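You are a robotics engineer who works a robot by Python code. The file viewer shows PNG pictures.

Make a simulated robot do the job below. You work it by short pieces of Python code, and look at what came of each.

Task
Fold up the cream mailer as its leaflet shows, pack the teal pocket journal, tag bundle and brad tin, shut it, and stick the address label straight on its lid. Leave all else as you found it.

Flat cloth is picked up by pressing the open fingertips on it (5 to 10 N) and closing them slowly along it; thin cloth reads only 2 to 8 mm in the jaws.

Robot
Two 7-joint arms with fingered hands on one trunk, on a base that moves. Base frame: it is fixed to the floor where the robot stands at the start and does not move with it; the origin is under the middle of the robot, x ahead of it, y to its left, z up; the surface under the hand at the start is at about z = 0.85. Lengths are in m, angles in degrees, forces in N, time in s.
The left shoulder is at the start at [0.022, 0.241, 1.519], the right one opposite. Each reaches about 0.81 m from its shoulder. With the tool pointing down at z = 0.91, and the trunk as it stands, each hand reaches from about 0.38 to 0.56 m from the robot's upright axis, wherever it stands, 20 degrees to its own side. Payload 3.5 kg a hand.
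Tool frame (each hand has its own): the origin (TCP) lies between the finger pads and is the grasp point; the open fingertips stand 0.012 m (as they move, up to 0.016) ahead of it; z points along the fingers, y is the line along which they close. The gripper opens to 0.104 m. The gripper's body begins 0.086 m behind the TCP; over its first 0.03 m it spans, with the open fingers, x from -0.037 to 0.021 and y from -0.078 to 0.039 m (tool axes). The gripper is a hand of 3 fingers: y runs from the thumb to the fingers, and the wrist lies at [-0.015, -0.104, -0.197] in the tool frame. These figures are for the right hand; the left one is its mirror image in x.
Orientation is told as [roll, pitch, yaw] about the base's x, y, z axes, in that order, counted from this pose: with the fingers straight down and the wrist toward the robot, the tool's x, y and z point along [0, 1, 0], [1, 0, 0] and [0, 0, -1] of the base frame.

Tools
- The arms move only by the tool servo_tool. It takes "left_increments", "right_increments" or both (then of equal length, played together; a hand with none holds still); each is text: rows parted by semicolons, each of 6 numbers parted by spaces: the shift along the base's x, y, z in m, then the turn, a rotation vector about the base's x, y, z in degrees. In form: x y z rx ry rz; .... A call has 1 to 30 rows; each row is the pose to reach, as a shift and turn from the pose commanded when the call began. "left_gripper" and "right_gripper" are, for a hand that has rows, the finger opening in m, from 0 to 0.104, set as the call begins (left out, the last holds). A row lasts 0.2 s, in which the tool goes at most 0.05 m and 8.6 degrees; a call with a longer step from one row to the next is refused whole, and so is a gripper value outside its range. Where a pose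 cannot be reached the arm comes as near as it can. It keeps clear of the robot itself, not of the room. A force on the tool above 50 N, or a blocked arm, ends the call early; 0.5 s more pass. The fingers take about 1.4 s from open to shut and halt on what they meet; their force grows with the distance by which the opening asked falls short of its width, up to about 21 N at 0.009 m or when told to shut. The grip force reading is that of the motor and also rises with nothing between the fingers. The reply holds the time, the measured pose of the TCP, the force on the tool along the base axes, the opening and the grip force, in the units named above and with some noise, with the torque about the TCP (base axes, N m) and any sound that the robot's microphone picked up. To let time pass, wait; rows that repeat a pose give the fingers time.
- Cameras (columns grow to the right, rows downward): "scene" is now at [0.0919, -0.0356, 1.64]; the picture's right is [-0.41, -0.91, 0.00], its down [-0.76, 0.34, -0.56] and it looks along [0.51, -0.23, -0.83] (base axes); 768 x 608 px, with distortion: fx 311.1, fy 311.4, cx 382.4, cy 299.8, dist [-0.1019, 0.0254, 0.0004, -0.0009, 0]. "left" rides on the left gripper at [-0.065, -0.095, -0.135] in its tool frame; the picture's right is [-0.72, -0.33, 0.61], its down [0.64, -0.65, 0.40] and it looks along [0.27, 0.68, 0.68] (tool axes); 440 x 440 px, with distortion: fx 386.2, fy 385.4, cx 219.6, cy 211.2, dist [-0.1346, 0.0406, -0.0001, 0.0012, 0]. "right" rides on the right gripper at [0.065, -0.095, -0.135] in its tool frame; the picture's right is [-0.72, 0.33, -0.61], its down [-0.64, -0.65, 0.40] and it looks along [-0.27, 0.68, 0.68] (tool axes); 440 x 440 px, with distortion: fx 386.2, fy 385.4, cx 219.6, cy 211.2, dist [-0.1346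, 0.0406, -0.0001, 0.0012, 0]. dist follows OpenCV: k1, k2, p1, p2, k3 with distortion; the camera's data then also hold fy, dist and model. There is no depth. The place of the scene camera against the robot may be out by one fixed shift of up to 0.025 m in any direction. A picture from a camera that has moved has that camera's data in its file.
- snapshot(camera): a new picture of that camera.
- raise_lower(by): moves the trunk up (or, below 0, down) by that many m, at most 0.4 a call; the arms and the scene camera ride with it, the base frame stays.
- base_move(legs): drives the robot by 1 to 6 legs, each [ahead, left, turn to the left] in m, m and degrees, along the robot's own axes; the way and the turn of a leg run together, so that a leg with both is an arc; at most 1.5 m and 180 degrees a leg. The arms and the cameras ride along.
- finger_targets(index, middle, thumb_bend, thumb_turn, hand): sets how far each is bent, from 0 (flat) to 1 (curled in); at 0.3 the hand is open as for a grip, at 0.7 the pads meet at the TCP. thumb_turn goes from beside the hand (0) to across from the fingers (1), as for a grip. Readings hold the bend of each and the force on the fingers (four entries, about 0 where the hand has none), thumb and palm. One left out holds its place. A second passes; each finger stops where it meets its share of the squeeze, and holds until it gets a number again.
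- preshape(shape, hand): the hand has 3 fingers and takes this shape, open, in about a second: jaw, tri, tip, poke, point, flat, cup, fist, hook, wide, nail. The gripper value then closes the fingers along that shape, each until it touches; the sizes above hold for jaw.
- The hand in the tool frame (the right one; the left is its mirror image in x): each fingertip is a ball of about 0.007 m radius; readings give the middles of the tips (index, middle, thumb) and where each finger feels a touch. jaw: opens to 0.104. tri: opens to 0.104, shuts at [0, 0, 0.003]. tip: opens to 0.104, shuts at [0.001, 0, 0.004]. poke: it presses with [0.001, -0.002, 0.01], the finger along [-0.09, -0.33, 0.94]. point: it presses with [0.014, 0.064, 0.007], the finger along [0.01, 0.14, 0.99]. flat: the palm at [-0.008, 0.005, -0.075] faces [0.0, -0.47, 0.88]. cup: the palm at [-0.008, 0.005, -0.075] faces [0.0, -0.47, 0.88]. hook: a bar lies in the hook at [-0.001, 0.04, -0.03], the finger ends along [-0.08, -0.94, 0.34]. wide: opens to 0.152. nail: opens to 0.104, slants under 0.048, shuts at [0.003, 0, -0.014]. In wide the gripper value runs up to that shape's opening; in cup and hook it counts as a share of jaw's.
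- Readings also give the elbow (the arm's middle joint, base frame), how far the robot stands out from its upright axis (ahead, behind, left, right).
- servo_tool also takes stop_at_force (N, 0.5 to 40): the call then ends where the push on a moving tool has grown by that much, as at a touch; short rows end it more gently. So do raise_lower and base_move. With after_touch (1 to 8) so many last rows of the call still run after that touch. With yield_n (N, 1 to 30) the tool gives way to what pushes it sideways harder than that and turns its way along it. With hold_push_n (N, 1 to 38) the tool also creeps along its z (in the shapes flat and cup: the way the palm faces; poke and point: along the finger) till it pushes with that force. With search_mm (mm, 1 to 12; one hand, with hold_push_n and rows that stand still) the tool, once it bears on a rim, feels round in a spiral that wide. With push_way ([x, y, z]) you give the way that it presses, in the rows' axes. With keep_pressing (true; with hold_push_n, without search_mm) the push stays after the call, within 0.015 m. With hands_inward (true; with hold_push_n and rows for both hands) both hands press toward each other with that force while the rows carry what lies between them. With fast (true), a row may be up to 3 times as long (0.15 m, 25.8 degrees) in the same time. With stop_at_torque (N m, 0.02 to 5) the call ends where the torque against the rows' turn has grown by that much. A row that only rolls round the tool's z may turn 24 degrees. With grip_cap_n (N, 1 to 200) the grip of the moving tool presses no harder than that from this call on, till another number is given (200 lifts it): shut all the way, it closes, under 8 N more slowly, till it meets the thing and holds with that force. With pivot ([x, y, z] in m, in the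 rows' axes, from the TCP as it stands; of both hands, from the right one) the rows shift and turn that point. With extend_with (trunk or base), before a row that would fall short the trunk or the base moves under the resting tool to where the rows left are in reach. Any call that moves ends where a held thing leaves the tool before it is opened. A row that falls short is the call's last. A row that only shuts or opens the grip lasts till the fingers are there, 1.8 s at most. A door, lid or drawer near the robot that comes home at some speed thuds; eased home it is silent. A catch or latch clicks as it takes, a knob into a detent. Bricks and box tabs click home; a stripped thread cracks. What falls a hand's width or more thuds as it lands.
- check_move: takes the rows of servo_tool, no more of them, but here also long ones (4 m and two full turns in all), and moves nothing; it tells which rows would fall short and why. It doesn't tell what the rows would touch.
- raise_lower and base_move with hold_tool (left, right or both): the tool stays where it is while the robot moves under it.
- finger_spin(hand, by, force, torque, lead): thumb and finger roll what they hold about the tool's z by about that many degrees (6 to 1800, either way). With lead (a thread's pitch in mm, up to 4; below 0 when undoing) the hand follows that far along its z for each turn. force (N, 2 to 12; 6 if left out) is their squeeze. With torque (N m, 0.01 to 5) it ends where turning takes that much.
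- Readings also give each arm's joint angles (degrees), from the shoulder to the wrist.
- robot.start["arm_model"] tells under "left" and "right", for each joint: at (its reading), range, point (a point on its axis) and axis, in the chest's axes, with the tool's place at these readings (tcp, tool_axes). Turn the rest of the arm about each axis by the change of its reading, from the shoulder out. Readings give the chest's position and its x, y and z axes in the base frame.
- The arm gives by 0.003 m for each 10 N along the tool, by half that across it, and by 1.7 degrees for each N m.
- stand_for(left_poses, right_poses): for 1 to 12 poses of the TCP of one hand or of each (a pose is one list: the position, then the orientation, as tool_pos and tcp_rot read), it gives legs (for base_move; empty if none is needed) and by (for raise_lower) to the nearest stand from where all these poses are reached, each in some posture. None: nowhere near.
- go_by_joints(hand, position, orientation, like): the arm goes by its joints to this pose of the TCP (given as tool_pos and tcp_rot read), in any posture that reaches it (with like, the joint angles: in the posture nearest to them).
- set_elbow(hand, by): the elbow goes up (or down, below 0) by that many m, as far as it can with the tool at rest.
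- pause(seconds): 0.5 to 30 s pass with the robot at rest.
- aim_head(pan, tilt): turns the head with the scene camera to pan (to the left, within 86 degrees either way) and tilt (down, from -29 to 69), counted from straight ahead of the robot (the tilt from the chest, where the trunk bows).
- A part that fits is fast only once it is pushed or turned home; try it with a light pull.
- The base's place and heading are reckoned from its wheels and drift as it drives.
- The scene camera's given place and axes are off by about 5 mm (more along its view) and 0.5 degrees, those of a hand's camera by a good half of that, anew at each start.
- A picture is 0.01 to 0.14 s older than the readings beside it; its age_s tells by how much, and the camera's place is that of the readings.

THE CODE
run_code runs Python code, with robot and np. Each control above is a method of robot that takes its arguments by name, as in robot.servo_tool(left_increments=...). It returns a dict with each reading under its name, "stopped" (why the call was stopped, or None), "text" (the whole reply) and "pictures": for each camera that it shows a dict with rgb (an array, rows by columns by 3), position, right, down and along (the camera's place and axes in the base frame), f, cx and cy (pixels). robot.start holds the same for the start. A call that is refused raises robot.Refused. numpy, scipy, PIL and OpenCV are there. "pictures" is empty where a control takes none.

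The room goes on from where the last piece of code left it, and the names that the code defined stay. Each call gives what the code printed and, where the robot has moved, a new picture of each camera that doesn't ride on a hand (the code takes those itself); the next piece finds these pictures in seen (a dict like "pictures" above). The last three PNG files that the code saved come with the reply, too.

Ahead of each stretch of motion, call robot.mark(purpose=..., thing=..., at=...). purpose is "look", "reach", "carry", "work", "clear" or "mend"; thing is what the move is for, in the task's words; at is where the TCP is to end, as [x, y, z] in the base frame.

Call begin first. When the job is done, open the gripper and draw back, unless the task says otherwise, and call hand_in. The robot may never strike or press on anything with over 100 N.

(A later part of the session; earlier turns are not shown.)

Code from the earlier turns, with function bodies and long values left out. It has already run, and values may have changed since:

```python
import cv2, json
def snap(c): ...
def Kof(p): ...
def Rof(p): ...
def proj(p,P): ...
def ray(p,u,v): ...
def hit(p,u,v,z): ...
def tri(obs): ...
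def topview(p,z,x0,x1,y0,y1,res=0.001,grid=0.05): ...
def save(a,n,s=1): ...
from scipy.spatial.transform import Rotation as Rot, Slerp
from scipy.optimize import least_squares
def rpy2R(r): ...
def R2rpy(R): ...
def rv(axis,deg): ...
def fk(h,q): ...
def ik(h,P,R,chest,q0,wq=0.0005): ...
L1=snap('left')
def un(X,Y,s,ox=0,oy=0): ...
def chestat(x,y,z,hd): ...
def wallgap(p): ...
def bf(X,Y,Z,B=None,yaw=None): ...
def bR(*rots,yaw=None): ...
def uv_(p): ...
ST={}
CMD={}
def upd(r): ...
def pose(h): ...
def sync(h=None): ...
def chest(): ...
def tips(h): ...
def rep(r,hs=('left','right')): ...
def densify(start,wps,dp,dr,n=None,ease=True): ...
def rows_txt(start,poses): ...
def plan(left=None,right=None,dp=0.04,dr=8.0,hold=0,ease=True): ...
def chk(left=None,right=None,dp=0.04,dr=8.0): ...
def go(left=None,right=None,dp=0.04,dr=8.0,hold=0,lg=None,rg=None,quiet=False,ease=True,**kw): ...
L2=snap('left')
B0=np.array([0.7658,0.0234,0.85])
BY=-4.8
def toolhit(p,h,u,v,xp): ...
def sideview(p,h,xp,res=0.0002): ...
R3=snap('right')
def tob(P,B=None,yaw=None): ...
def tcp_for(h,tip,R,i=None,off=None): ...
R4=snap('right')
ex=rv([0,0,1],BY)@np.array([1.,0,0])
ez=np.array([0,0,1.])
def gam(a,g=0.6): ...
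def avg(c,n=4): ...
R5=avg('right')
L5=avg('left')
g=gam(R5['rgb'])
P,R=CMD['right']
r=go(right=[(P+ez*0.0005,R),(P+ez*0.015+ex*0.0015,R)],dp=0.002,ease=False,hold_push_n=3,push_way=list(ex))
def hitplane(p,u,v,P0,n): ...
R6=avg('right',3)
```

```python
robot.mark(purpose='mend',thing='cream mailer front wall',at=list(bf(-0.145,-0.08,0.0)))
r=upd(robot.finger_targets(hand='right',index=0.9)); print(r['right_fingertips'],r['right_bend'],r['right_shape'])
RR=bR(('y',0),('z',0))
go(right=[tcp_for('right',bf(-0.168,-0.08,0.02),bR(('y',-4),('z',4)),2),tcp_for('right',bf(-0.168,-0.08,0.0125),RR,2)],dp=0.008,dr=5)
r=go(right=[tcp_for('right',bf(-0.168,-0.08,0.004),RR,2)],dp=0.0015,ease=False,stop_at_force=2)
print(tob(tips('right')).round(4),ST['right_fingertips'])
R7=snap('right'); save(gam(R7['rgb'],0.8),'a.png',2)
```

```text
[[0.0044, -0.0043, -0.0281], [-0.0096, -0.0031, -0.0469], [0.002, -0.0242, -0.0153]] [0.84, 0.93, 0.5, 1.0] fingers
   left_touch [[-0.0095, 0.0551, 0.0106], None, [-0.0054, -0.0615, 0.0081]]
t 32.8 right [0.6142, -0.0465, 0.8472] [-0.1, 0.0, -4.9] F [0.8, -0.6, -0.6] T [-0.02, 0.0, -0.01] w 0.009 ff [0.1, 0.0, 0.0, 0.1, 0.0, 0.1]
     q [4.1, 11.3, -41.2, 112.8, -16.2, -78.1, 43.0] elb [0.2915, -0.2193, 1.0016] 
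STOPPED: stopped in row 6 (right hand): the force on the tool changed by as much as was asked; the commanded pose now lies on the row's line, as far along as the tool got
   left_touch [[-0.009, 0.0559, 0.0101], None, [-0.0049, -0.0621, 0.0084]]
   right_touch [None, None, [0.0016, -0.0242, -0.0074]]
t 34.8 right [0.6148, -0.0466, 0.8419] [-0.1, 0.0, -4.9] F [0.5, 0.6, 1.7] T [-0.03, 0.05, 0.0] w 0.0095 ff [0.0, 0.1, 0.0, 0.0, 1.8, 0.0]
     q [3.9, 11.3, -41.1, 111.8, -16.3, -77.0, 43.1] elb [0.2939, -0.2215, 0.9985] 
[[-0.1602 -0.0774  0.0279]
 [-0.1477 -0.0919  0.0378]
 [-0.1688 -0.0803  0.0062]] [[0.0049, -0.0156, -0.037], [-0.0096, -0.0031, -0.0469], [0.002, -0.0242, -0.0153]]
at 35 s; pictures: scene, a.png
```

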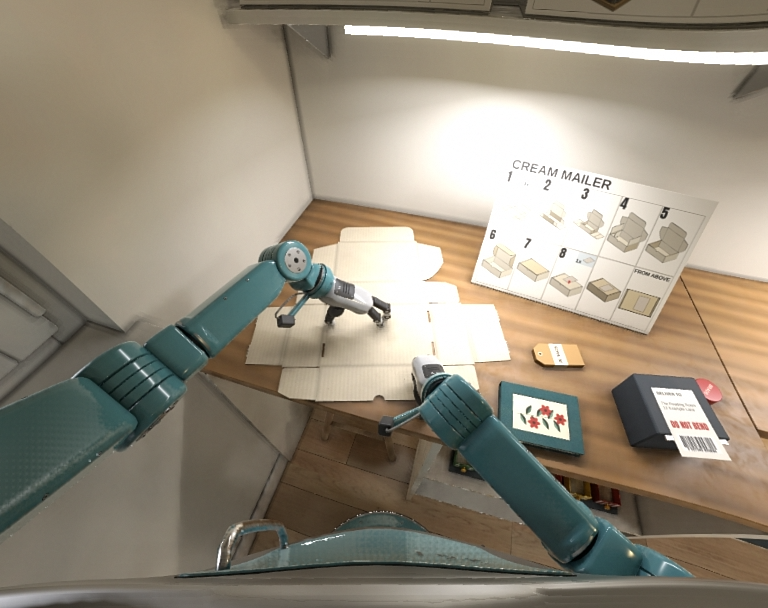

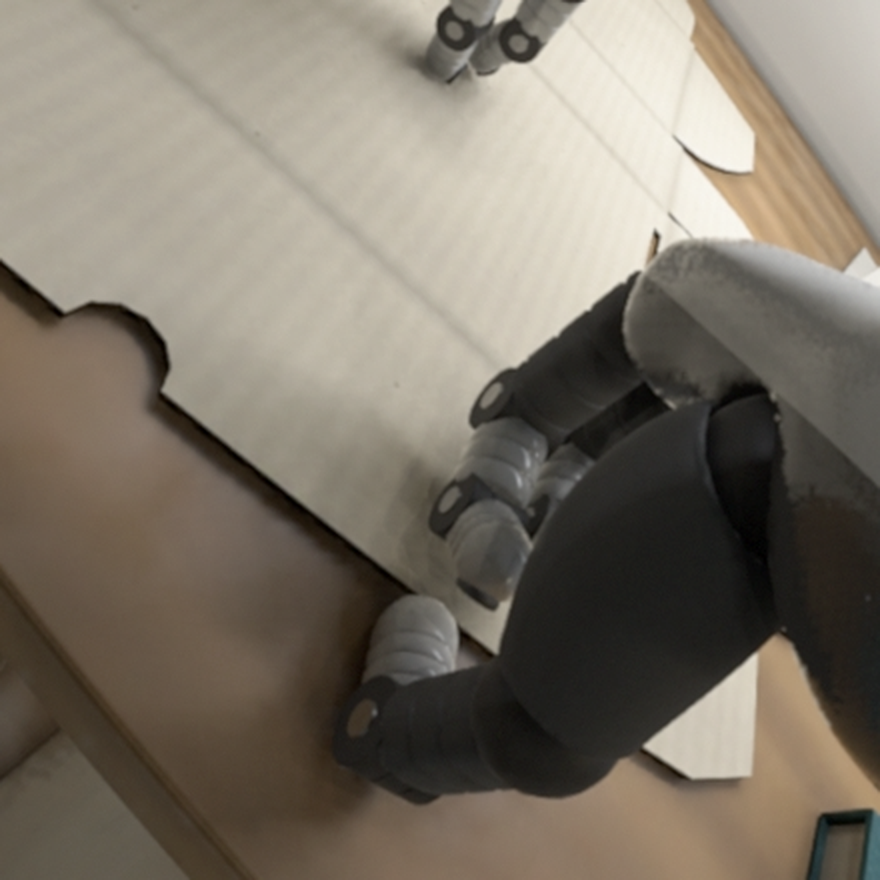

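```python
def frc(h): return (rv([0,0,1],-BY)@np.array(ST[h+'_wrist_force'])).round(1)
robot.mark(purpose='work',thing='cream mailer front wall',at=list(bf(-0.125,-0.08,0.0)))
P,R=CMD['right']
r=go(right=[(P+ex*0.013,R)],dp=0.002,ease=False,hold_push_n=1.5,push_way=[0,0,-1],stop_at_force=7)
print(tob(tips('right')).round(4),ST['right_fingertips'],frc('right'),frc('left'))
R8=snap('right'); save(gam(R8['rgb'],0.8),'a.png',2)
```

```text
STOPPED: stopped in row 7 (right hand): the force on the tool changed by as much as was asked; the commanded pose now lies on the row's line, as far along as the tool got
   left_touch [[-0.009, 0.0563, 0.0111], None, [-0.0063, -0.0624, 0.0083]]
   right_touch [None, None, [0.0, -0.0199, -0.0085]]
t 37.0 right [0.6253, -0.0474, 0.8439] [-0.1, 0.1, -4.6] F [-2.2, 0.5, 0.1] T [-0.02, -0.02, -0.05] w 0.0108 ff [0.1, 0.0, 0.0, 0.0, 1.7, 0.0]
     q [5.2, 10.9, -40.5, 110.6, -15.3, -76.9, 42.4] elb [0.2968, -0.2202, 1.0] 
[[-0.1496 -0.0774  0.0299]
 [-0.1371 -0.0918  0.0398]
 [-0.1588 -0.0815  0.0067]] [[0.0049, -0.0156, -0.037], [-0.0096, -0.0031, -0.0469], [0.0009, -0.0247, -0.0138]] [-2.2  0.3  0.1] [ 1.   1.5 13.8]
at 37 s; pictures: scene, a.png
```

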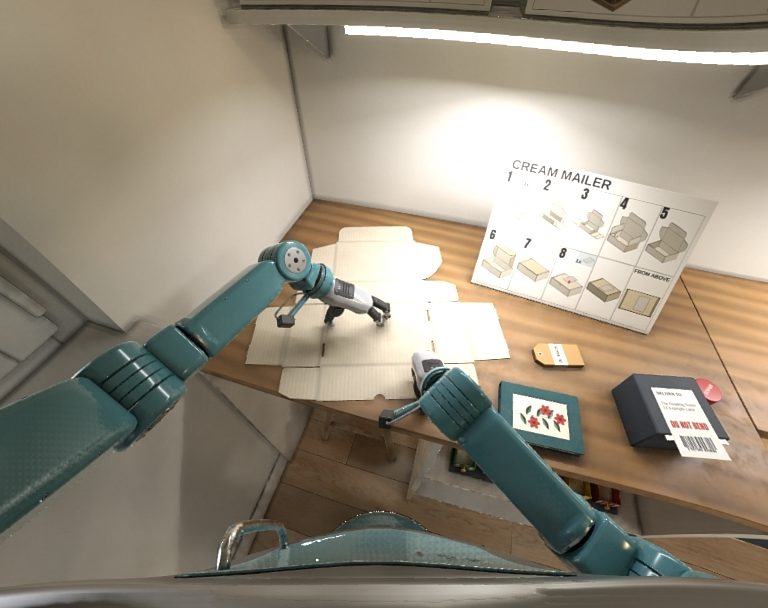

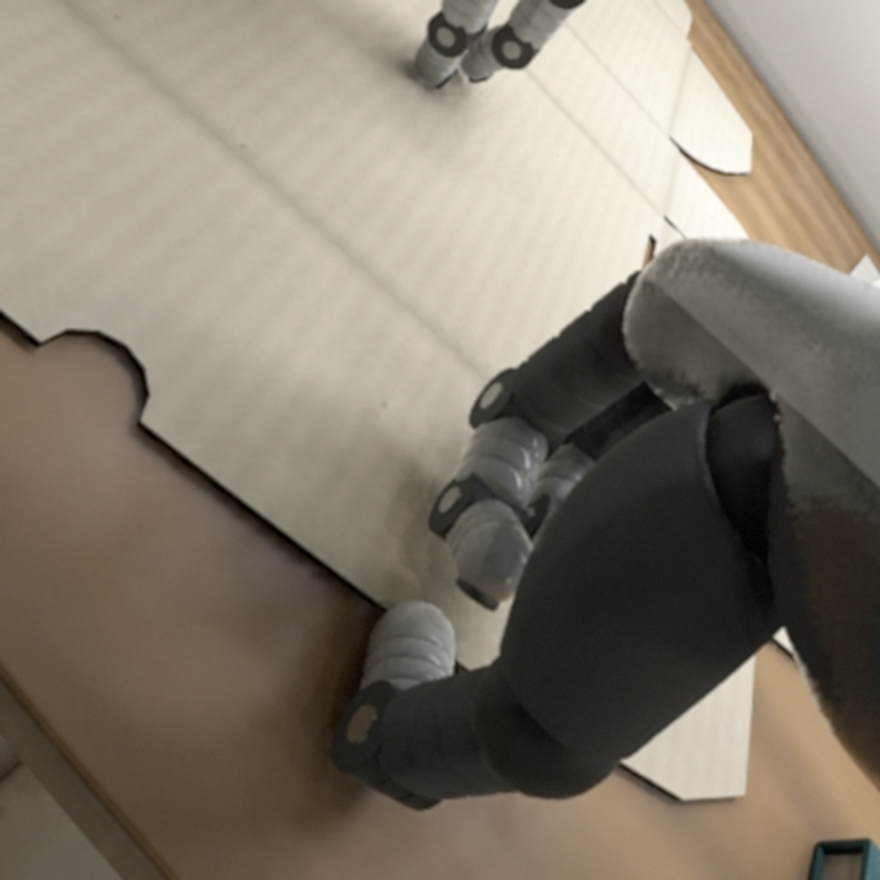

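```python
T0=tob(tips('right'))[2]; off=np.array([0.0009,-0.0247,-0.0138])
path=[tcp_for('right',bf(T0[0]+dx,T0[1],z),bR(('y',-ph)),off=off) for ph,dx,z in [(5,0.001,0.0064),(12,0.0012,0.006),(20,0.0012,0.006),(28,0.001,0.0068),(35,0.001,0.009),(40,0.0015,0.014)]]
chk(right=path,dp=0.003,dr=3)
```

```text
every row is in reach
right fingertips at the last pose, as now bent (base frame): [[0.593, -0.04, 0.888], [0.595, -0.054, 0.903], [0.601, -0.044, 0.864]]
at 39 s; pictures: scene
```

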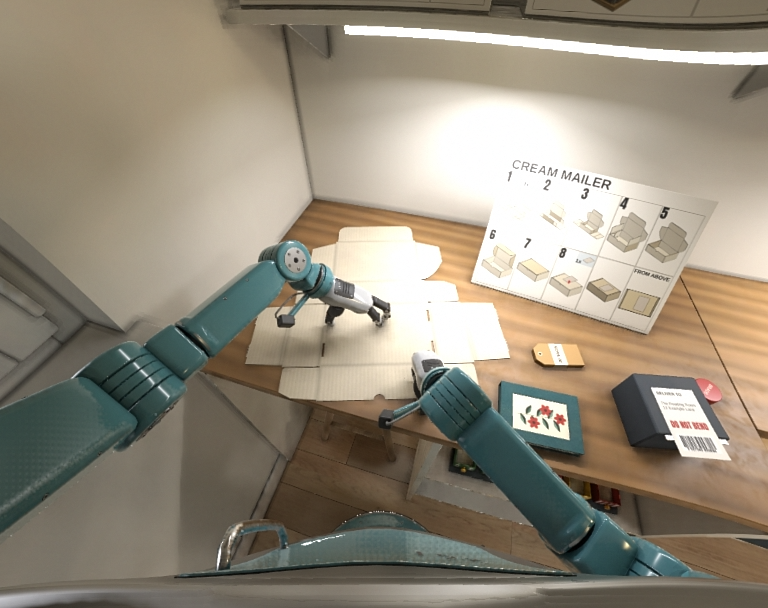

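```python
r=go(right=path,dp=0.003,dr=2.5,ease=False)
print(tob(tips('right')).round(4),ST['right_fingertips'],frc('right'),frc('left'))
R9=snap('right'); save(gam(R9['rgb'],0.8),'a.png',2)
```

```text
left_touch [[-0.0089, 0.0551, 0.0108], None, [-0.0048, -0.061, 0.0089]]
   right_touch [None, None, [0.0, -0.0508, -0.013]]
t 45.1 right [0.6281, -0.0479, 0.8727] [0.5, -39.6, -5.0] F [-2.6, -0.1, 7.4] T [0.01, 0.42, -0.03] w 0.0097 ff [0.0, 0.0, 0.0, 0.0, 7.0, 0.1]
     q [-8.4, 16.1, -47.7, 106.2, -73.9, -49.2, 83.7] elb [0.2248, -0.2371, 1.0061] 
[[-0.1669 -0.0779  0.0403]
 [-0.1635 -0.0925  0.0558]
 [-0.1595 -0.0819  0.0178]] [[0.0049, -0.0156, -0.037], [-0.0096, -0.0031, -0.0469], [0.0007, -0.0242, -0.015]] [-2.6 -0.3  7.4] [ 1.5 -0.2 11.2]
at 45 s; pictures: scene, a.png
```

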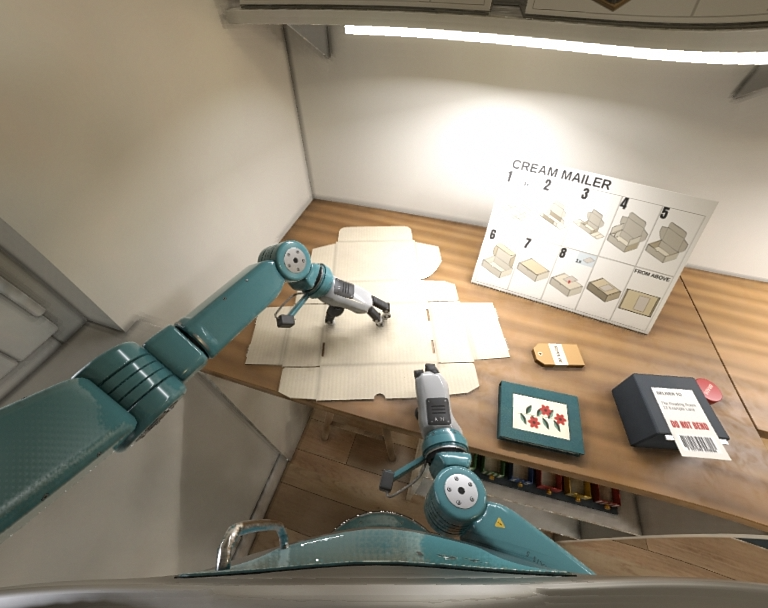

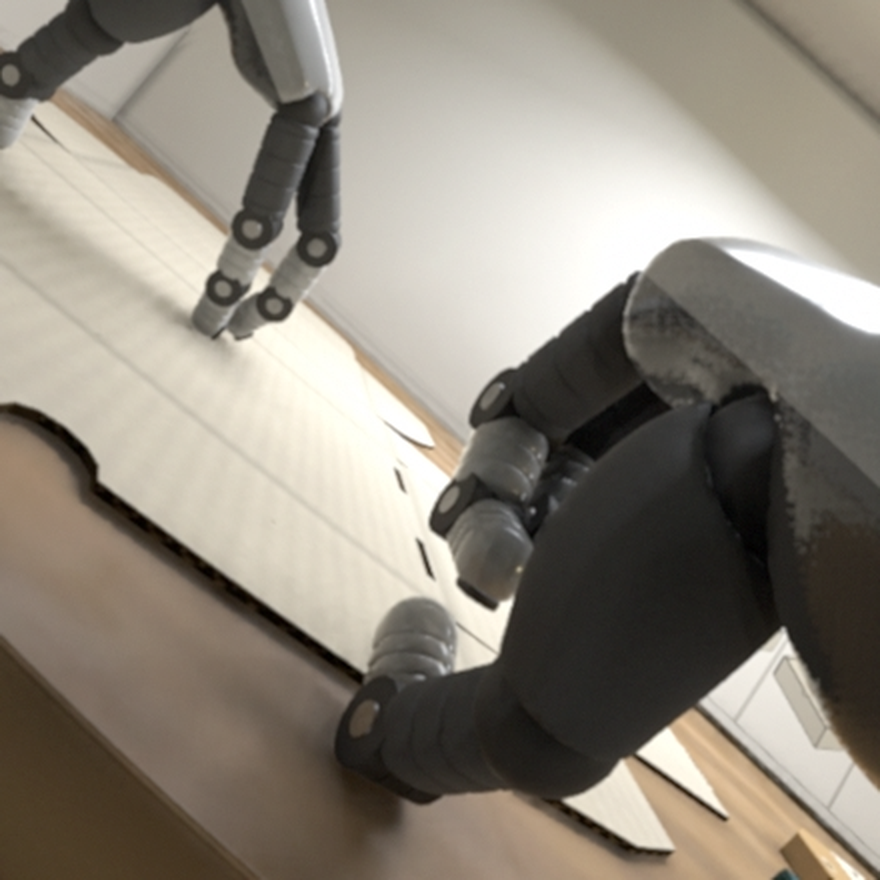

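```python
for p,pts in [(L2,[(108,822),(530,692),(880,577),(124,640)]),(R3,[(2,300),(120,510),(260,870)]),(L1,[(420,388),(878,145),(290,440)])]:
    print([uv_(hit(p,u/2,v/2,0.851)).tolist() for u,v in pts])
robot.mark(purpose='mend',thing='cream mailer',at=list(bf(0.025,0.02,0.02)))
P,R=pose('left'); CMD['left']=(P,R)
RL=bR(('z',-90),('y',-5))
RRh=bR(('y',-30),('z',25))
go(left=[(P+ez*0.012,R),(bf(0.025,0.02,0.03),RL)],right=[(CMD['right'][0]+ez*0.025,CMD['right'][1]),tcp_for('right',[0.585,-0.02,0.94],RRh,2)],dp=0.02)
r=upd(robot.preshape(shape='wide',hand='left')); print(r['left_fingertips'],r['left_bend'],r['left_width'])
L10=snap('left');R10=snap('right'); save(np.hstack([L10['rgb'],R10['rgb']]),'a.png',2)
```

```text
[[0.519, 0.655], [0.521, 0.292], [0.517, 0.127], [0.659, 0.656]]
[[0.527, 0.28], [0.531, 0.22], [0.519, 0.141]]
[[0.5, 0.227], [0.513, -0.067], [0.511, 0.351]]
!! left off by 0.0065
t 47.1 left [0.7903, 0.0431, 0.8751] [4.6, 0.8, -95.1] F [0.0, -0.6, 0.1] T [-0.02, 0.02, -0.03] w 0.0973 ff [0.0, 0.0, 0.0, 0.0, 0.1, 0.0]
     q [53.1, 5.0, -45.9, 48.3, 67.9, -66.8, -70.7] elb [0.5573, 0.2825, 1.1161] wall 0.21
t 47.1 right [0.6122, -0.01, 0.938] [0.1, -29.8, 20.1] F [-0.2, 0.4, 0.2] T [-0.01, 0.0, -0.01] w 0.0097 ff [0.0, 0.0, 0.1, 0.1, 0.0, 0.0]
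     q [3.7, 31.0, -53.4, 128.2, -26.8, -49.7, 48.9] elb [0.2749, -0.3147, 1.0269] 
[[-0.0058, 0.0814, -0.0132], [0.0113, 0.0819, -0.0115], [0.0, -0.0825, -0.0143]] [0.14, 0.17, 0.0, 1.0] 0.1462
at 48 s; pictures: scene, a.png
```

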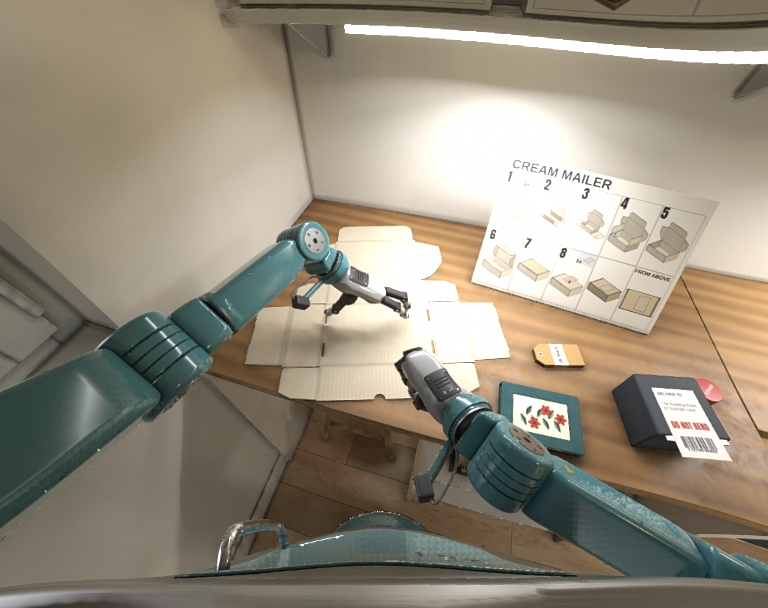

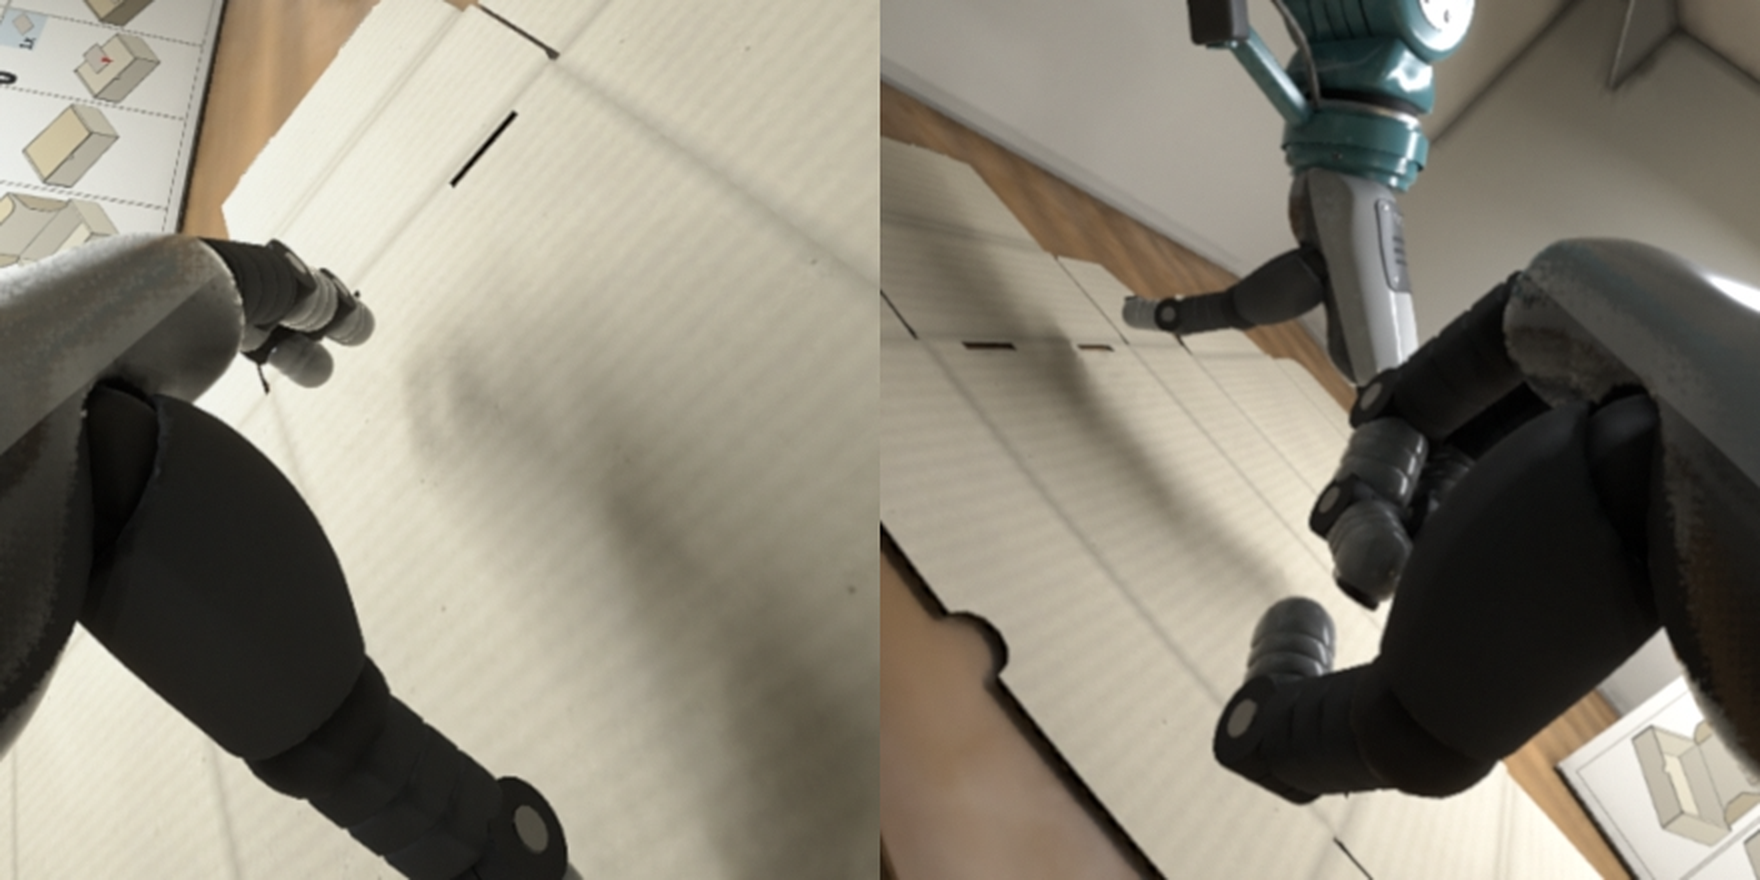

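```python
sync()
def px2(c,r): return np.array([1.2-0.0006*r,0.35-0.0006*c,0.852])
for n,c,r in [('slitFR',732,878),('slitBR',755,606),('slitBL',356,572),('slot',728,840),('slot',732,786),('slot',739,698),('slot',743,645),('slotL',356,665),('slotL',359,611),('notch',506,981),('notch',541,984),('wallcorner',721,997),('earFch',802,996),('earFend',854,895),('sidew',859,889),('rollroot',862,883),('rollfar',1009,640),('tab',1010,670),('tab',1006,718),('earB',878,613),('earB2',884,527),('earB3',845,503),('earroot',765,490),('lidroot',752,484),('dust1',864,382),('dust2',872,285),('dust3',772,239),('lidcorner',769,226),('tuckroot',763,223),('tuckend',700,104),('tuckL',409,193),('rollL',75,811)]:
    print(n,tob(px2(c,r))[:2].round(4),end='; ')
print()
def fitB(obs,B=None,yaw=None):
    B=B0 if B is None else B; yaw=BY if yaw is None else yaw
    def f(x):
        return np.concatenate([proj(p,bf(*q,B=np.array([x[0],x[1],B[2]]),yaw=x[2]))[0]-np.array(uv) for p,q,uv in obs])
    s=least_squares(f,[B[0],B[1],yaw],x_scale=[.001,.001,.5]); print('fit',s.x.round(4),'res',np.round(s.fun,1)); return np.array([s.x[0],s.x[1],B[2]]),s.x[2]
t=0.0025
Bn,Yn=fitB([(L10,(0.081,-0.120,t),(555/2,56/2)),(L10,(0.059,-0.113,t),(516/2,113/2)),(L10,(0.026,-0.113,t),(452/2,185/2)),(L10,(-0.0825,-0.120,t),(267/2,392/2))])
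Bn,Yn=fitB([(R10,(0.081,0.120,t),(303/2,345/2)),(R10,(-0.0825,0.120,t),(36/2,337/2)),(R10,(-0.0825,-0.120,t),(456/2,840/2)),(R10,(-0.154,0.011,t),(66/2,613/2)),(R10,(-0.154,-0.011,t),(120/2,676/2))])
```

```text
slitFR [-0.0829 -0.12  ]; slitBR [ 0.0809 -0.12  ]; slitBL [0.0812 0.1202]; slot [-0.0603 -0.1157]; slot [-0.0278 -0.1153]; slot [ 0.0251 -0.1151]; slot [ 0.057  -0.1148]; slotL [0.0256 0.1155]; slotL [0.0581 0.1165]; notch [-0.1558  0.01  ]; notch [-0.1558 -0.0111]; wallcorner [-0.1546 -0.1194]; earFch [-0.1499 -0.1677]; earFend [-0.0869 -0.1938]; sidew [-0.0831 -0.1964]; rollroot [-0.0793 -0.1979]; rollfar [ 0.0734 -0.2736]; tab [ 0.0555 -0.2757]; tab [ 0.0266 -0.2757]; earB [ 0.0829 -0.1939]; earB2 [ 0.1346 -0.1932]; earB3 [ 0.147  -0.1687]; earroot [ 0.1508 -0.1202]; lidroot [ 0.1537 -0.1121]; dust1 [ 0.2203 -0.174 ]; dust2 [ 0.2787 -0.1739]; dust3 [ 0.3012 -0.1118]; lidcorner [ 0.3088 -0.1093]; tuckroot [ 0.3103 -0.1056]; tuckend [ 0.3783 -0.062 ]; tuckL [0.3105 0.1076]; rollL [-0.0758  0.2762]; 
fit [   0.7447   -0.2131 -185.767 ] res [ 4.9  3.9 -2.8 -3.3 -3.1 -3.6 -0.5  2.3]
fit [ 0.7688  0.0167 -6.3414] res [-18.9   5.    8.5   0.9   1.2   5.7   2.4  -3.1  -1.6  -2.5]
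at 48 s; pictures: none, as the robot has not moved
```

```python
Bn,Yn=fitB([(L10,(-0.083,-0.120,t),(555/2,56/2)),(L10,(-0.059,-0.1155,t),(516/2,113/2)),(L10,(-0.027,-0.1155,t),(452/2,185/2)),(L10,(0.081,-0.120,t),(267/2,392/2))])
Bn2,Yn2=fitB([(R10,(0.081,0.120,t),(248/2,343/2)),(R10,(-0.083,0.120,t),(36/2,337/2)),(R10,(-0.083,-0.120,t),(456/2,840/2))])
# articulated model of the mailer, blank frame; angles in degrees
A=dict(front=0,back=0,lid=0,tuck=0,eFL=0,eFR=0,eBL=0,eBR=0,sL=0,sR=0,s2L=0,s2R=0,s3L=0,s3R=0,dL=0,dR=0)
def hinge(p0,ax,deg):
    R=rv(ax,deg); p0=np.array(p0,float); T=np.eye(4); T[:3,:3]=R; T[:3,3]=p0-R@p0; return T
ZH=0.0015
def frames(A):
    F={'base':np.eye(4)}
    F['front']=hinge([-0.0805,0,ZH],[0,1,0],A['front']); F['back']=hinge([0.0805,0,ZH],[0,-1,0],A['back'])
    F['lid']=F['back']@hinge([0.154,0,ZH],[0,-1,0],A['lid']); F['tuck']=F['lid']@hinge([0.309,0,ZH],[0,-1,0],A['tuck'])
    for s,n in((1,'L'),(-1,'R')):
        F['eF'+n]=F['front']@hinge([0,s*0.118,ZH],[s,0,0],A['eF'+n]); F['eB'+n]=F['back']@hinge([0,s*0.118,ZH],[s,0,0],A['eB'+n])
        F['s'+n]=hinge([0,s*0.1215,ZH],[s,0,0],A['s'+n]); F['s2'+n]=F['s'+n]@hinge([0,s*0.1965,ZH],[s,0,0],A['s2'+n]); F['s3'+n]=F['s2'+n]@hinge([0,s*0.2025,ZH],[s,0,0],A['s3'+n])
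        F['d'+n]=F['lid']@hinge([0,s*0.109,ZH],[s,0,0],A['d'+n])
    return F
POLY={'base':[(-.0805,-.1215),(-.0805,.1215),(.0805,.1215),(.0805,-.1215)],
 'front':[(-.0805,-.118),(-.1545,-.118),(-.1545,-.011),(-.144,0),(-.1545,.011),(-.1545,.118),(-.0805,.118)],
 'back':[(.0805,-.118),(.154,-.118),(.154,.118),(.0805,.118)],
 'lid':[(.154,-.109),(.309,-.109),(.309,.109),(.154,.109)],
 'tuck':[(.309,-.106),(.362,-.106),(.377,-.091),(.377,.091),(.362,.106),(.309,.106)]}
for s,n in((1,'L'),(-1,'R')):
    POLY['eF'+n]=[(-.084,s*.118),(-.152,s*.118),(-.149,s*.168),(-.136,s*.193),(-.084,s*.193)]
    POLY['eB'+n]=[(.083,s*.118),(.151,s*.118),(.148,s*.168),(.135,s*.193),(.083,s*.193)]
    POLY['s'+n]=[(-.082,s*.1215),(-.082,s*.1965),(.081,s*.1965),(.081,s*.1215)]
    POLY['s2'+n]=[(-.078,s*.1965),(-.078,s*.2025),(.077,s*.2025),(.077,s*.1965)]
    POLY['s3'+n]=[(-.078,s*.2025),(-.075,s*.2735),(.074,s*.2735),(.077,s*.2025)]
    POLY['d'+n]=[(.155,s*.109),(.160,s*.125),(.175,s*.145),(.195,s*.161),(.22,s*.1735),(.277,s*.1735),(.301,s*.109)]
def mp(name,X,Y,Z=0.0015,A_=None,B=None,yaw=None):
    F=frames(A if A_ is None else A_)[name]; q=F@np.array([X,Y,Z,1.]); return bf(*q[:3],B=B,yaw=yaw)
def over(p,s=2,A_=None,B=None,yaw=None,g=0.85,crop=None):
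    im=cv2.resize(gam(p['rgb'],g),None,fx=s,fy=s,interpolation=cv2.INTER_CUBIC)
    F=frames(A if A_ is None else A_)
    for n,pl in POLY.items():
        pts=np.array([bf(*(F[n]@np.array([x,y,ZH,1.]))[:3],B=B,yaw=yaw) for x,y in pl+[pl[0]]])
        d=np.concatenate([np.linspace(a,b,12) for a,b in zip(pts[:-1],pts[1:])])
        c=(d-p['position'])@Rof(p).T; ok=(c[:,2]>0.02)&(np.hypot(c[:,0],c[:,1])<1.6*c[:,2])
        uv=(proj(p,d)+0.5)*s-0.5
        for i in range(len(uv)-1):
            if ok[i] and ok[i+1]: cv2.line(im,tuple(np.round(uv[i]).astype(int)),tuple(np.round(uv[i+1]).astype(int)),(255,0,0),1)
    if crop: im=im[crop[1]*s:crop[3]*s,crop[0]*s:crop[2]*s]
    return im
save(np.hstack([over(L10,2,B=Bn,yaw=Yn),over(R10,2,B=Bn,yaw=Yn)]),'a.png')
save(over(seen['scene'],4,B=Bn,yaw=Yn,crop=(220,210,600,470)),'b.png')
```

```text
fit [ 0.7653  0.0213 -3.7981] res [ 1.  -0.8 -0.9  0.3 -0.2  0.  -0.5  0.3]
fit [ 0.7679  0.0227 -3.5844] res [ 0.3 -0.2 -0.1 -1.2  0.8  0.3]
at 48 s; pictures: a.png, b.png
```

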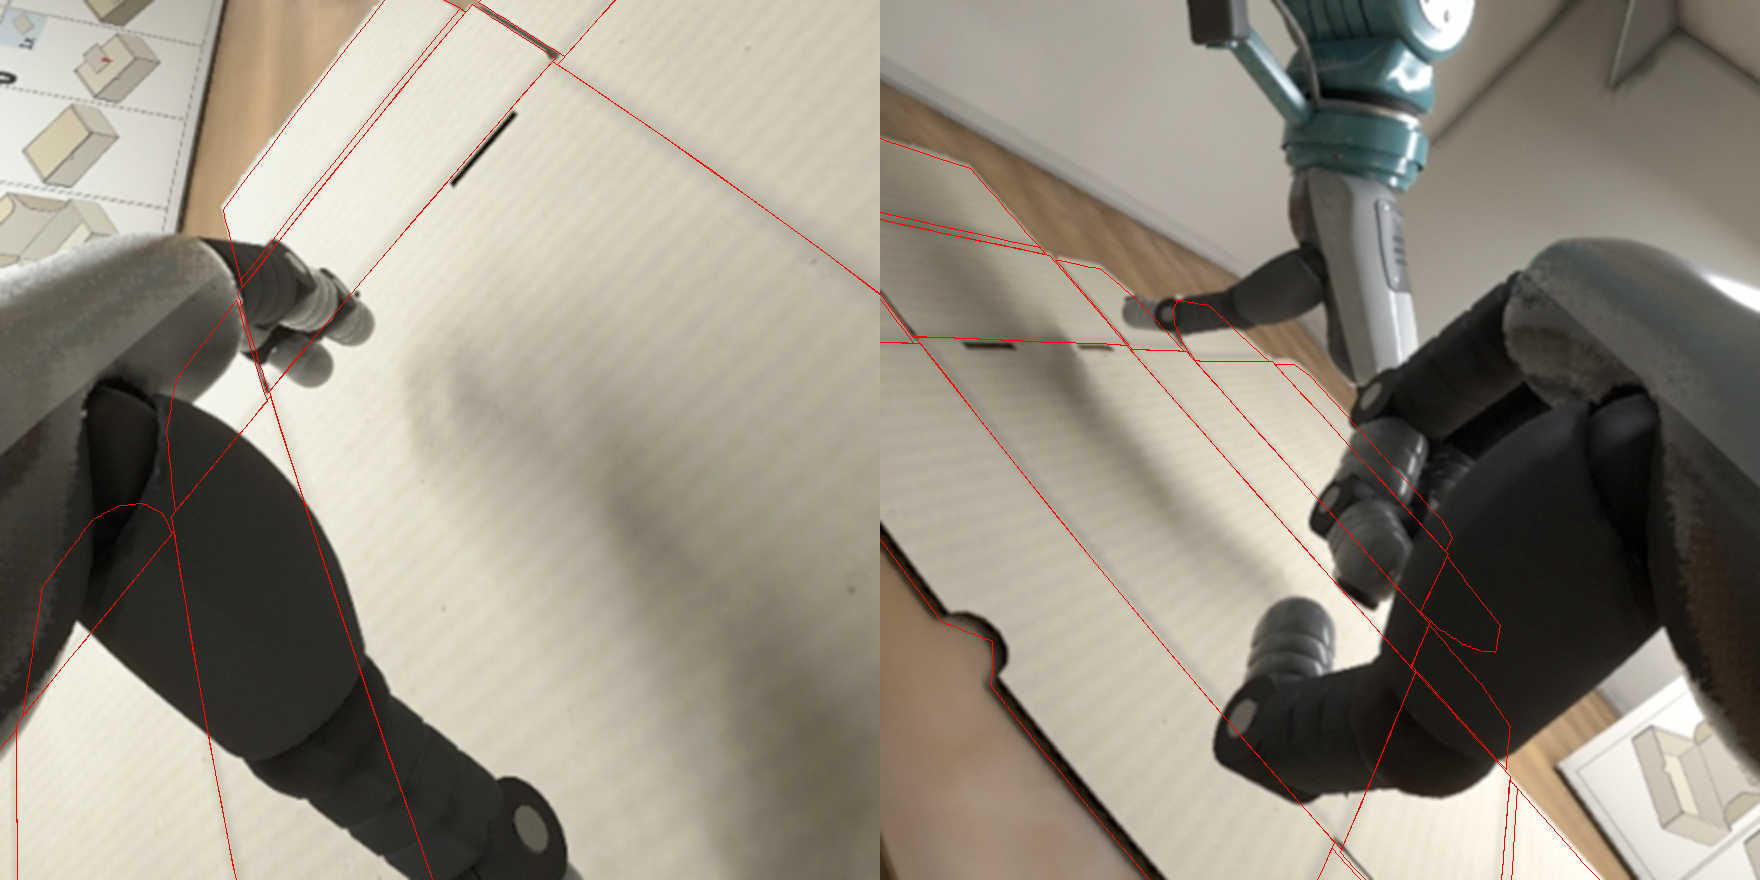

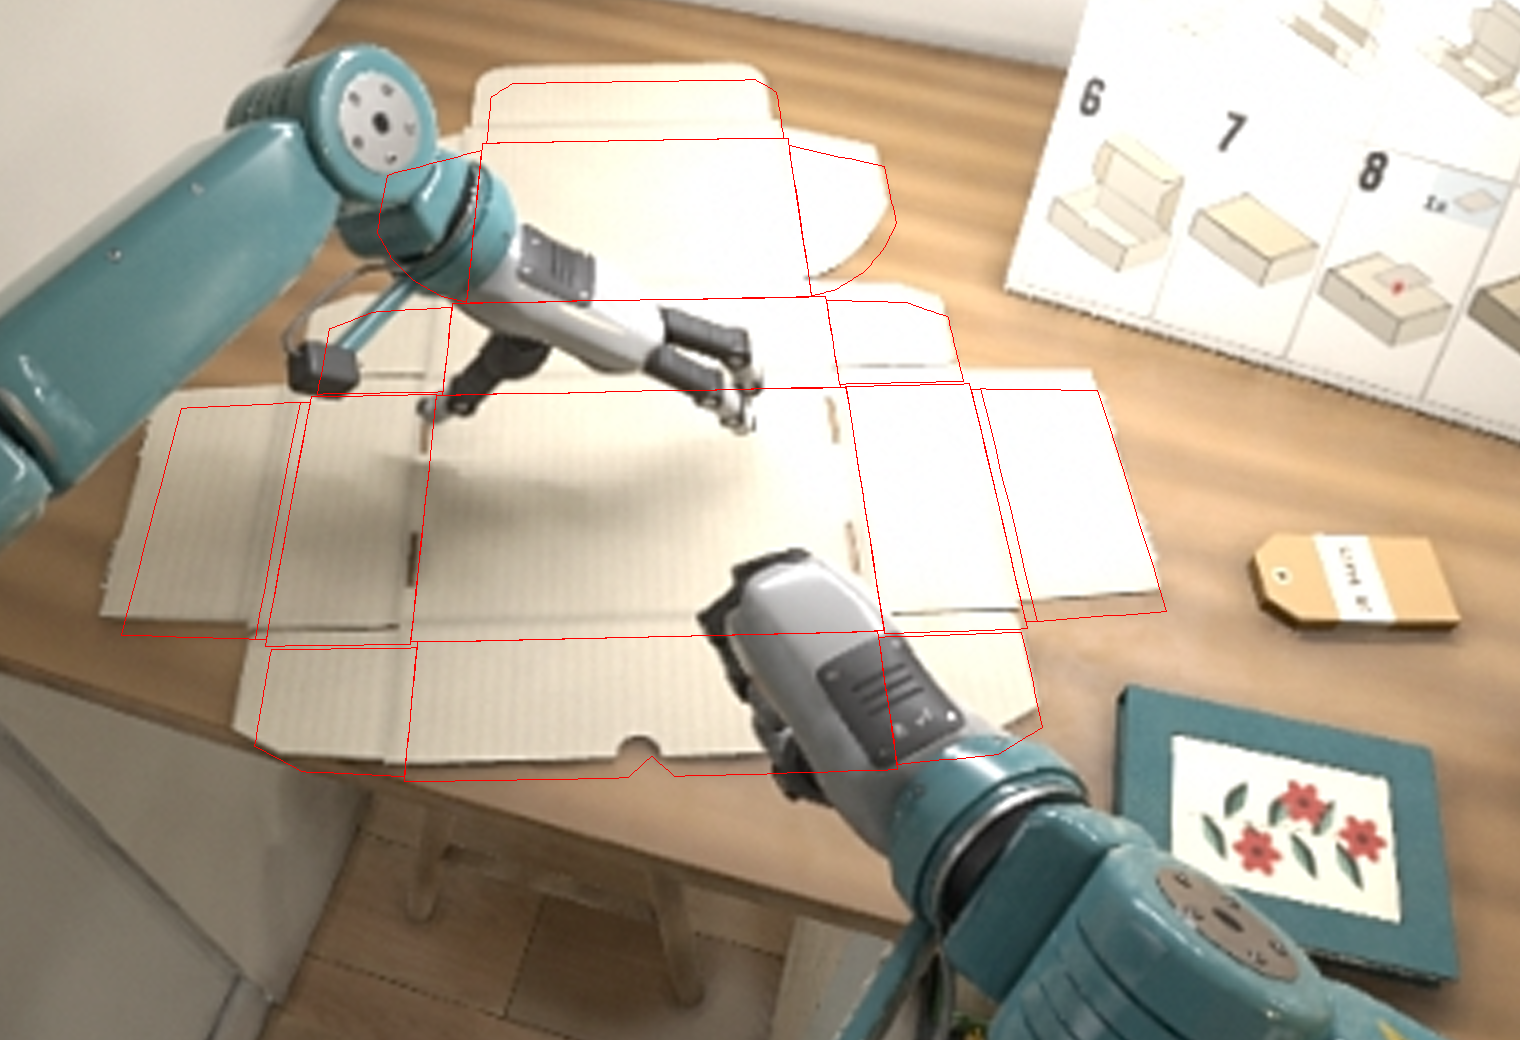

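```python
B0=np.array([0.766,0.022,0.851]);BY=-3.7
S10=seen['scene']
obs=[((-0.075,0.2735,.003),(100,615)),((-0.075,-0.2735,.003),(1160,591)),((0.074,-0.2735,.003),(1090,370)),((0.074,0.2735,.003),(152,391)),((-0.083,0.12,t),(399,626)),((-0.083,-0.12,t),(892,612)),((0.081,0.12,t),(426,374)),((0.309,-0.109,t),(778,121)),((0.277,-0.1735,.003),(876,145)),((-0.1545,0.011,.003),(617,755)),((-0.1545,-0.011,.003),(661,754))]
SC=np.zeros(6)
def cal(p,x=None):
    x=SC if x is None else x
    q=dict(p); R=Rof(p); q['position']=p['position']+R.T@x[:3]
    R2=Rot.from_rotvec(x[3:]).as_matrix()@R; q['right'],q['down'],q['along']=R2; return q
def f(x): return np.concatenate([proj(cal(S10,x),bf(*q))[0]-np.array(un(*uv,4,220,210)) for q,uv in obs]+[x[:3]/0.015*0.5,x[3:]/0.009*0.5])
s=least_squares(f,np.zeros(6),x_scale=0.001); SC=s.x; print(SC.round(4),s.fun.round(1))
def scene(): return cal(snap('scene'))
def uv2xy(u,v,z=0.851): return np.array([u*0.932+v*0.362,-u*0.362+v*0.932,z])
TY=-21.2
RL=bR(('z',-90),('y',-5))
print(ST['left_fingertips'])
HL=np.array([0.025,0.02,0.0025+0.007-0.0135])   # TCP in blank frame with pads just touching
robot.mark(purpose='reach',thing='cream mailer',at=list(bf(*HL)))
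go(left=[(bf(*(HL+[0,0,0.008])),RL)],dp=0.015,lg=0.14)
r=go(left=[(bf(*(HL-[0,0,0.01])),RL)],dp=0.003,ease=False,stop_at_force=5)
print(tob(tips('left')).round(4),ST['left_fingertips'])
```

```text
[-0.0046  0.017   0.0118 -0.0079 -0.0137  0.0008] [-0.6  0.1  1.3 -0.7  0.5 -0.4  2.  -1.  -0.3  0.  -3.8  0.4 -0.4 -0.2
 -0.3 -0.4 -0.5  0.6  0.6  0.7  1.4  0.6 -0.2  0.6  0.4 -0.4 -0.8  0. ]
[[-0.0058, 0.0814, -0.0132], [0.0113, 0.0819, -0.0115], [0.0, -0.0825, -0.0143]]
t 49.0 left [0.7919, 0.0391, 0.854] [5.3, 0.1, -94.0] F [-0.8, 0.6, 0.5] T [0.02, 0.0, 0.03] w 0.1439 ff [0.0, 0.0, 0.1, 0.0, 0.0, 0.0]
     q [52.5, 3.2, -45.3, 43.2, 68.1, -63.3, -74.2] elb [0.5589, 0.2728, 1.1157] wall 0.22
STOPPED: stopped in row 3 (left hand): the force on the tool changed by as much as was asked; the commanded pose now lies on the row's line, as far along as the tool got
   left_touch [None, [0.0065, 0.0815, -0.0003], None]
t 50.1 left [0.7925, 0.0407, 0.8518] [5.2, -0.1, -94.0] F [-0.9, -0.2, 0.9] T [-0.06, 0.0, 0.0] w 0.1404 ff [0.1, 1.1, 0.0, 0.0, 0.0, 0.0]
     q [52.7, 2.6, -44.9, 41.6, 68.5, -62.9, -75.4] elb [0.5555, 0.2724, 1.1161] wall 0.22
[[ 0.018  -0.0555  0.0096]
 [ 0.0353 -0.0567  0.0103]
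 [ 0.0247  0.099   0.0096]] [[-0.006, 0.0759, -0.0092], [0.0113, 0.077, -0.0084], [-0.0001, -0.0786, -0.009]]
at 50 s; pictures: scene
```

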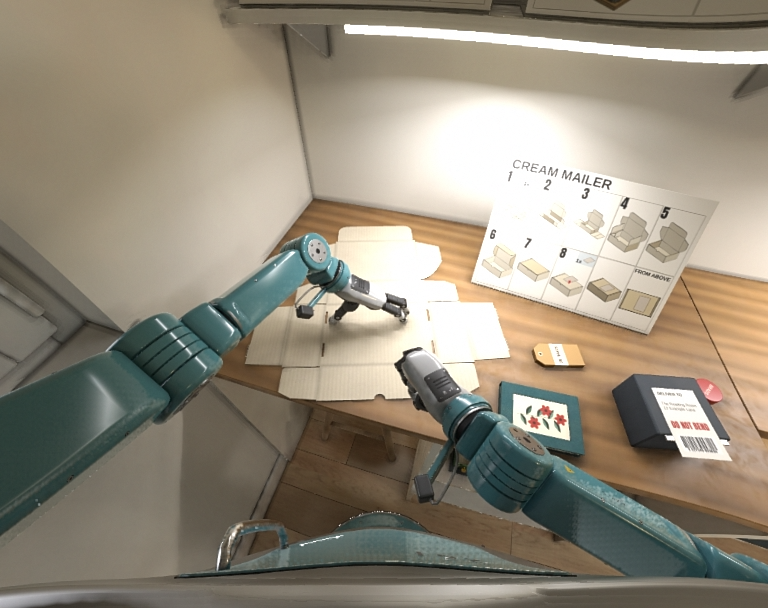

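```python
r=upd(robot.finger_targets(hand='left',middle=0.1)); print(r['left_fingertips'],r['left_bend'])
robot.mark(purpose='carry',thing='cream mailer',at=list(bf(0.025,0.02,0,B=uv2xy(0.632,0.335),yaw=TY)))
sync('left')
r=go(left=[CMD['left']],hold=4,hold_push_n=6,push_way=[0,0,-1])
P,R=CMD['left']; relP=tob(P); relR=rv([0,0,1],-BY)@R
def holdpose(B,yaw): return (bf(*relP,B=B,yaw=yaw),rv([0,0,1],yaw)@relR)
print(uv_(B0),relP)
path=[holdpose(uv2xy(0.698,0.325),BY-3),holdpose(uv2xy(0.68,0.338),BY-8),holdpose(uv2xy(0.632,0.335),TY)]
chk(left=path,dp=0.01,dr=2)
for P,R in path:
    q,e,er,pts=ik('left',P,R,chest(),np.array(ST['left_joint angles'])); print(q.round(),e,pts[3].round(2),wallgap(pts[3]))
```

```text
[[-0.006, 0.0759, -0.0092], [0.0103, 0.0848, -0.0047], [0.0001, -0.0783, -0.009]] [0.19, 0.15, 0.0, 1.0]
   left_mean force [-0.09, -0.01, 3.23]
   left_touch [[-0.0069, 0.0774, -0.0042], [0.011, 0.0924, -0.003], [-0.001, -0.0781, -0.004]]
   right_mean force [0.07, 0.09, 0.02]
t 52.8 left [0.7928, 0.0395, 0.8504] [5.3, -0.2, -93.9] F [-0.9, 0.3, 5.3] T [-0.07, 0.02, 0.0] w 0.14 ff [1.8, 1.3, 0.0, 0.1, 2.3, 0.0]
     q [52.8, 2.3, -44.8, 40.7, 68.5, -62.6, -76.1] elb [0.5551, 0.2702, 1.1134] wall 0.22
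[0.706 0.298] [ 0.02561482  0.01919299 -0.0006    ]
every row is in reach
left fingertips at the last pose, as now bent (base frame): [[0.707, 0.023, 0.855], [0.717, 0.002, 0.856], [0.768, 0.166, 0.857]]
[ 53.   5. -44.  41.  71. -66. -81.] 1.7326676529664145e-07 [0.56 0.28 1.12] 0.20471508941254157
[ 52.   8. -44.  44.  73. -69. -85.] 2.1975067563001935e-07 [0.56 0.3  1.11] 0.1923188591800582
[ 46.  13. -46.  58.  74. -75. -86.] 1.002628462049393e-06 [0.54 0.33 1.09] 0.1700687497645571
at 53 s; pictures: scene
```

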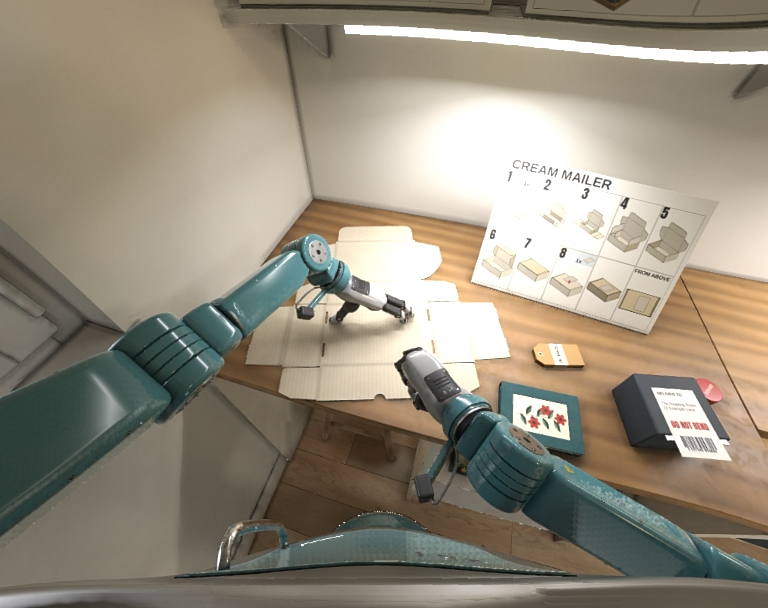

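```python
r=go(left=path,dp=0.01,dr=2,hold_push_n=6,push_way=[0,0,-1])
B0=uv2xy(0.632,0.335);BY=TY
S11=scene();L11=snap('left');R11=snap('right')
save(np.hstack([over(L11),over(R11)]),'a.png'); save(over(S11,4,crop=(200,210,600,480)),'b.png')
```

```text
left_touch [[-0.006, 0.0761, -0.0034], None, [-0.0002, -0.0786, -0.0056]]
t 55.9 left [0.7423, 0.0916, 0.8502] [5.8, -0.3, -111.1] F [1.9, -0.6, 6.2] T [0.19, -0.01, 0.0] w 0.1418 ff [1.8, 0.1, 0.1, 0.0, 3.9, 0.0]
     q [45.8, 13.0, -44.8, 58.4, 72.9, -74.8, -86.2] elb [0.5351, 0.3281, 1.0879] wall 0.17
at 56 s; pictures: scene, a.png, b.png
```

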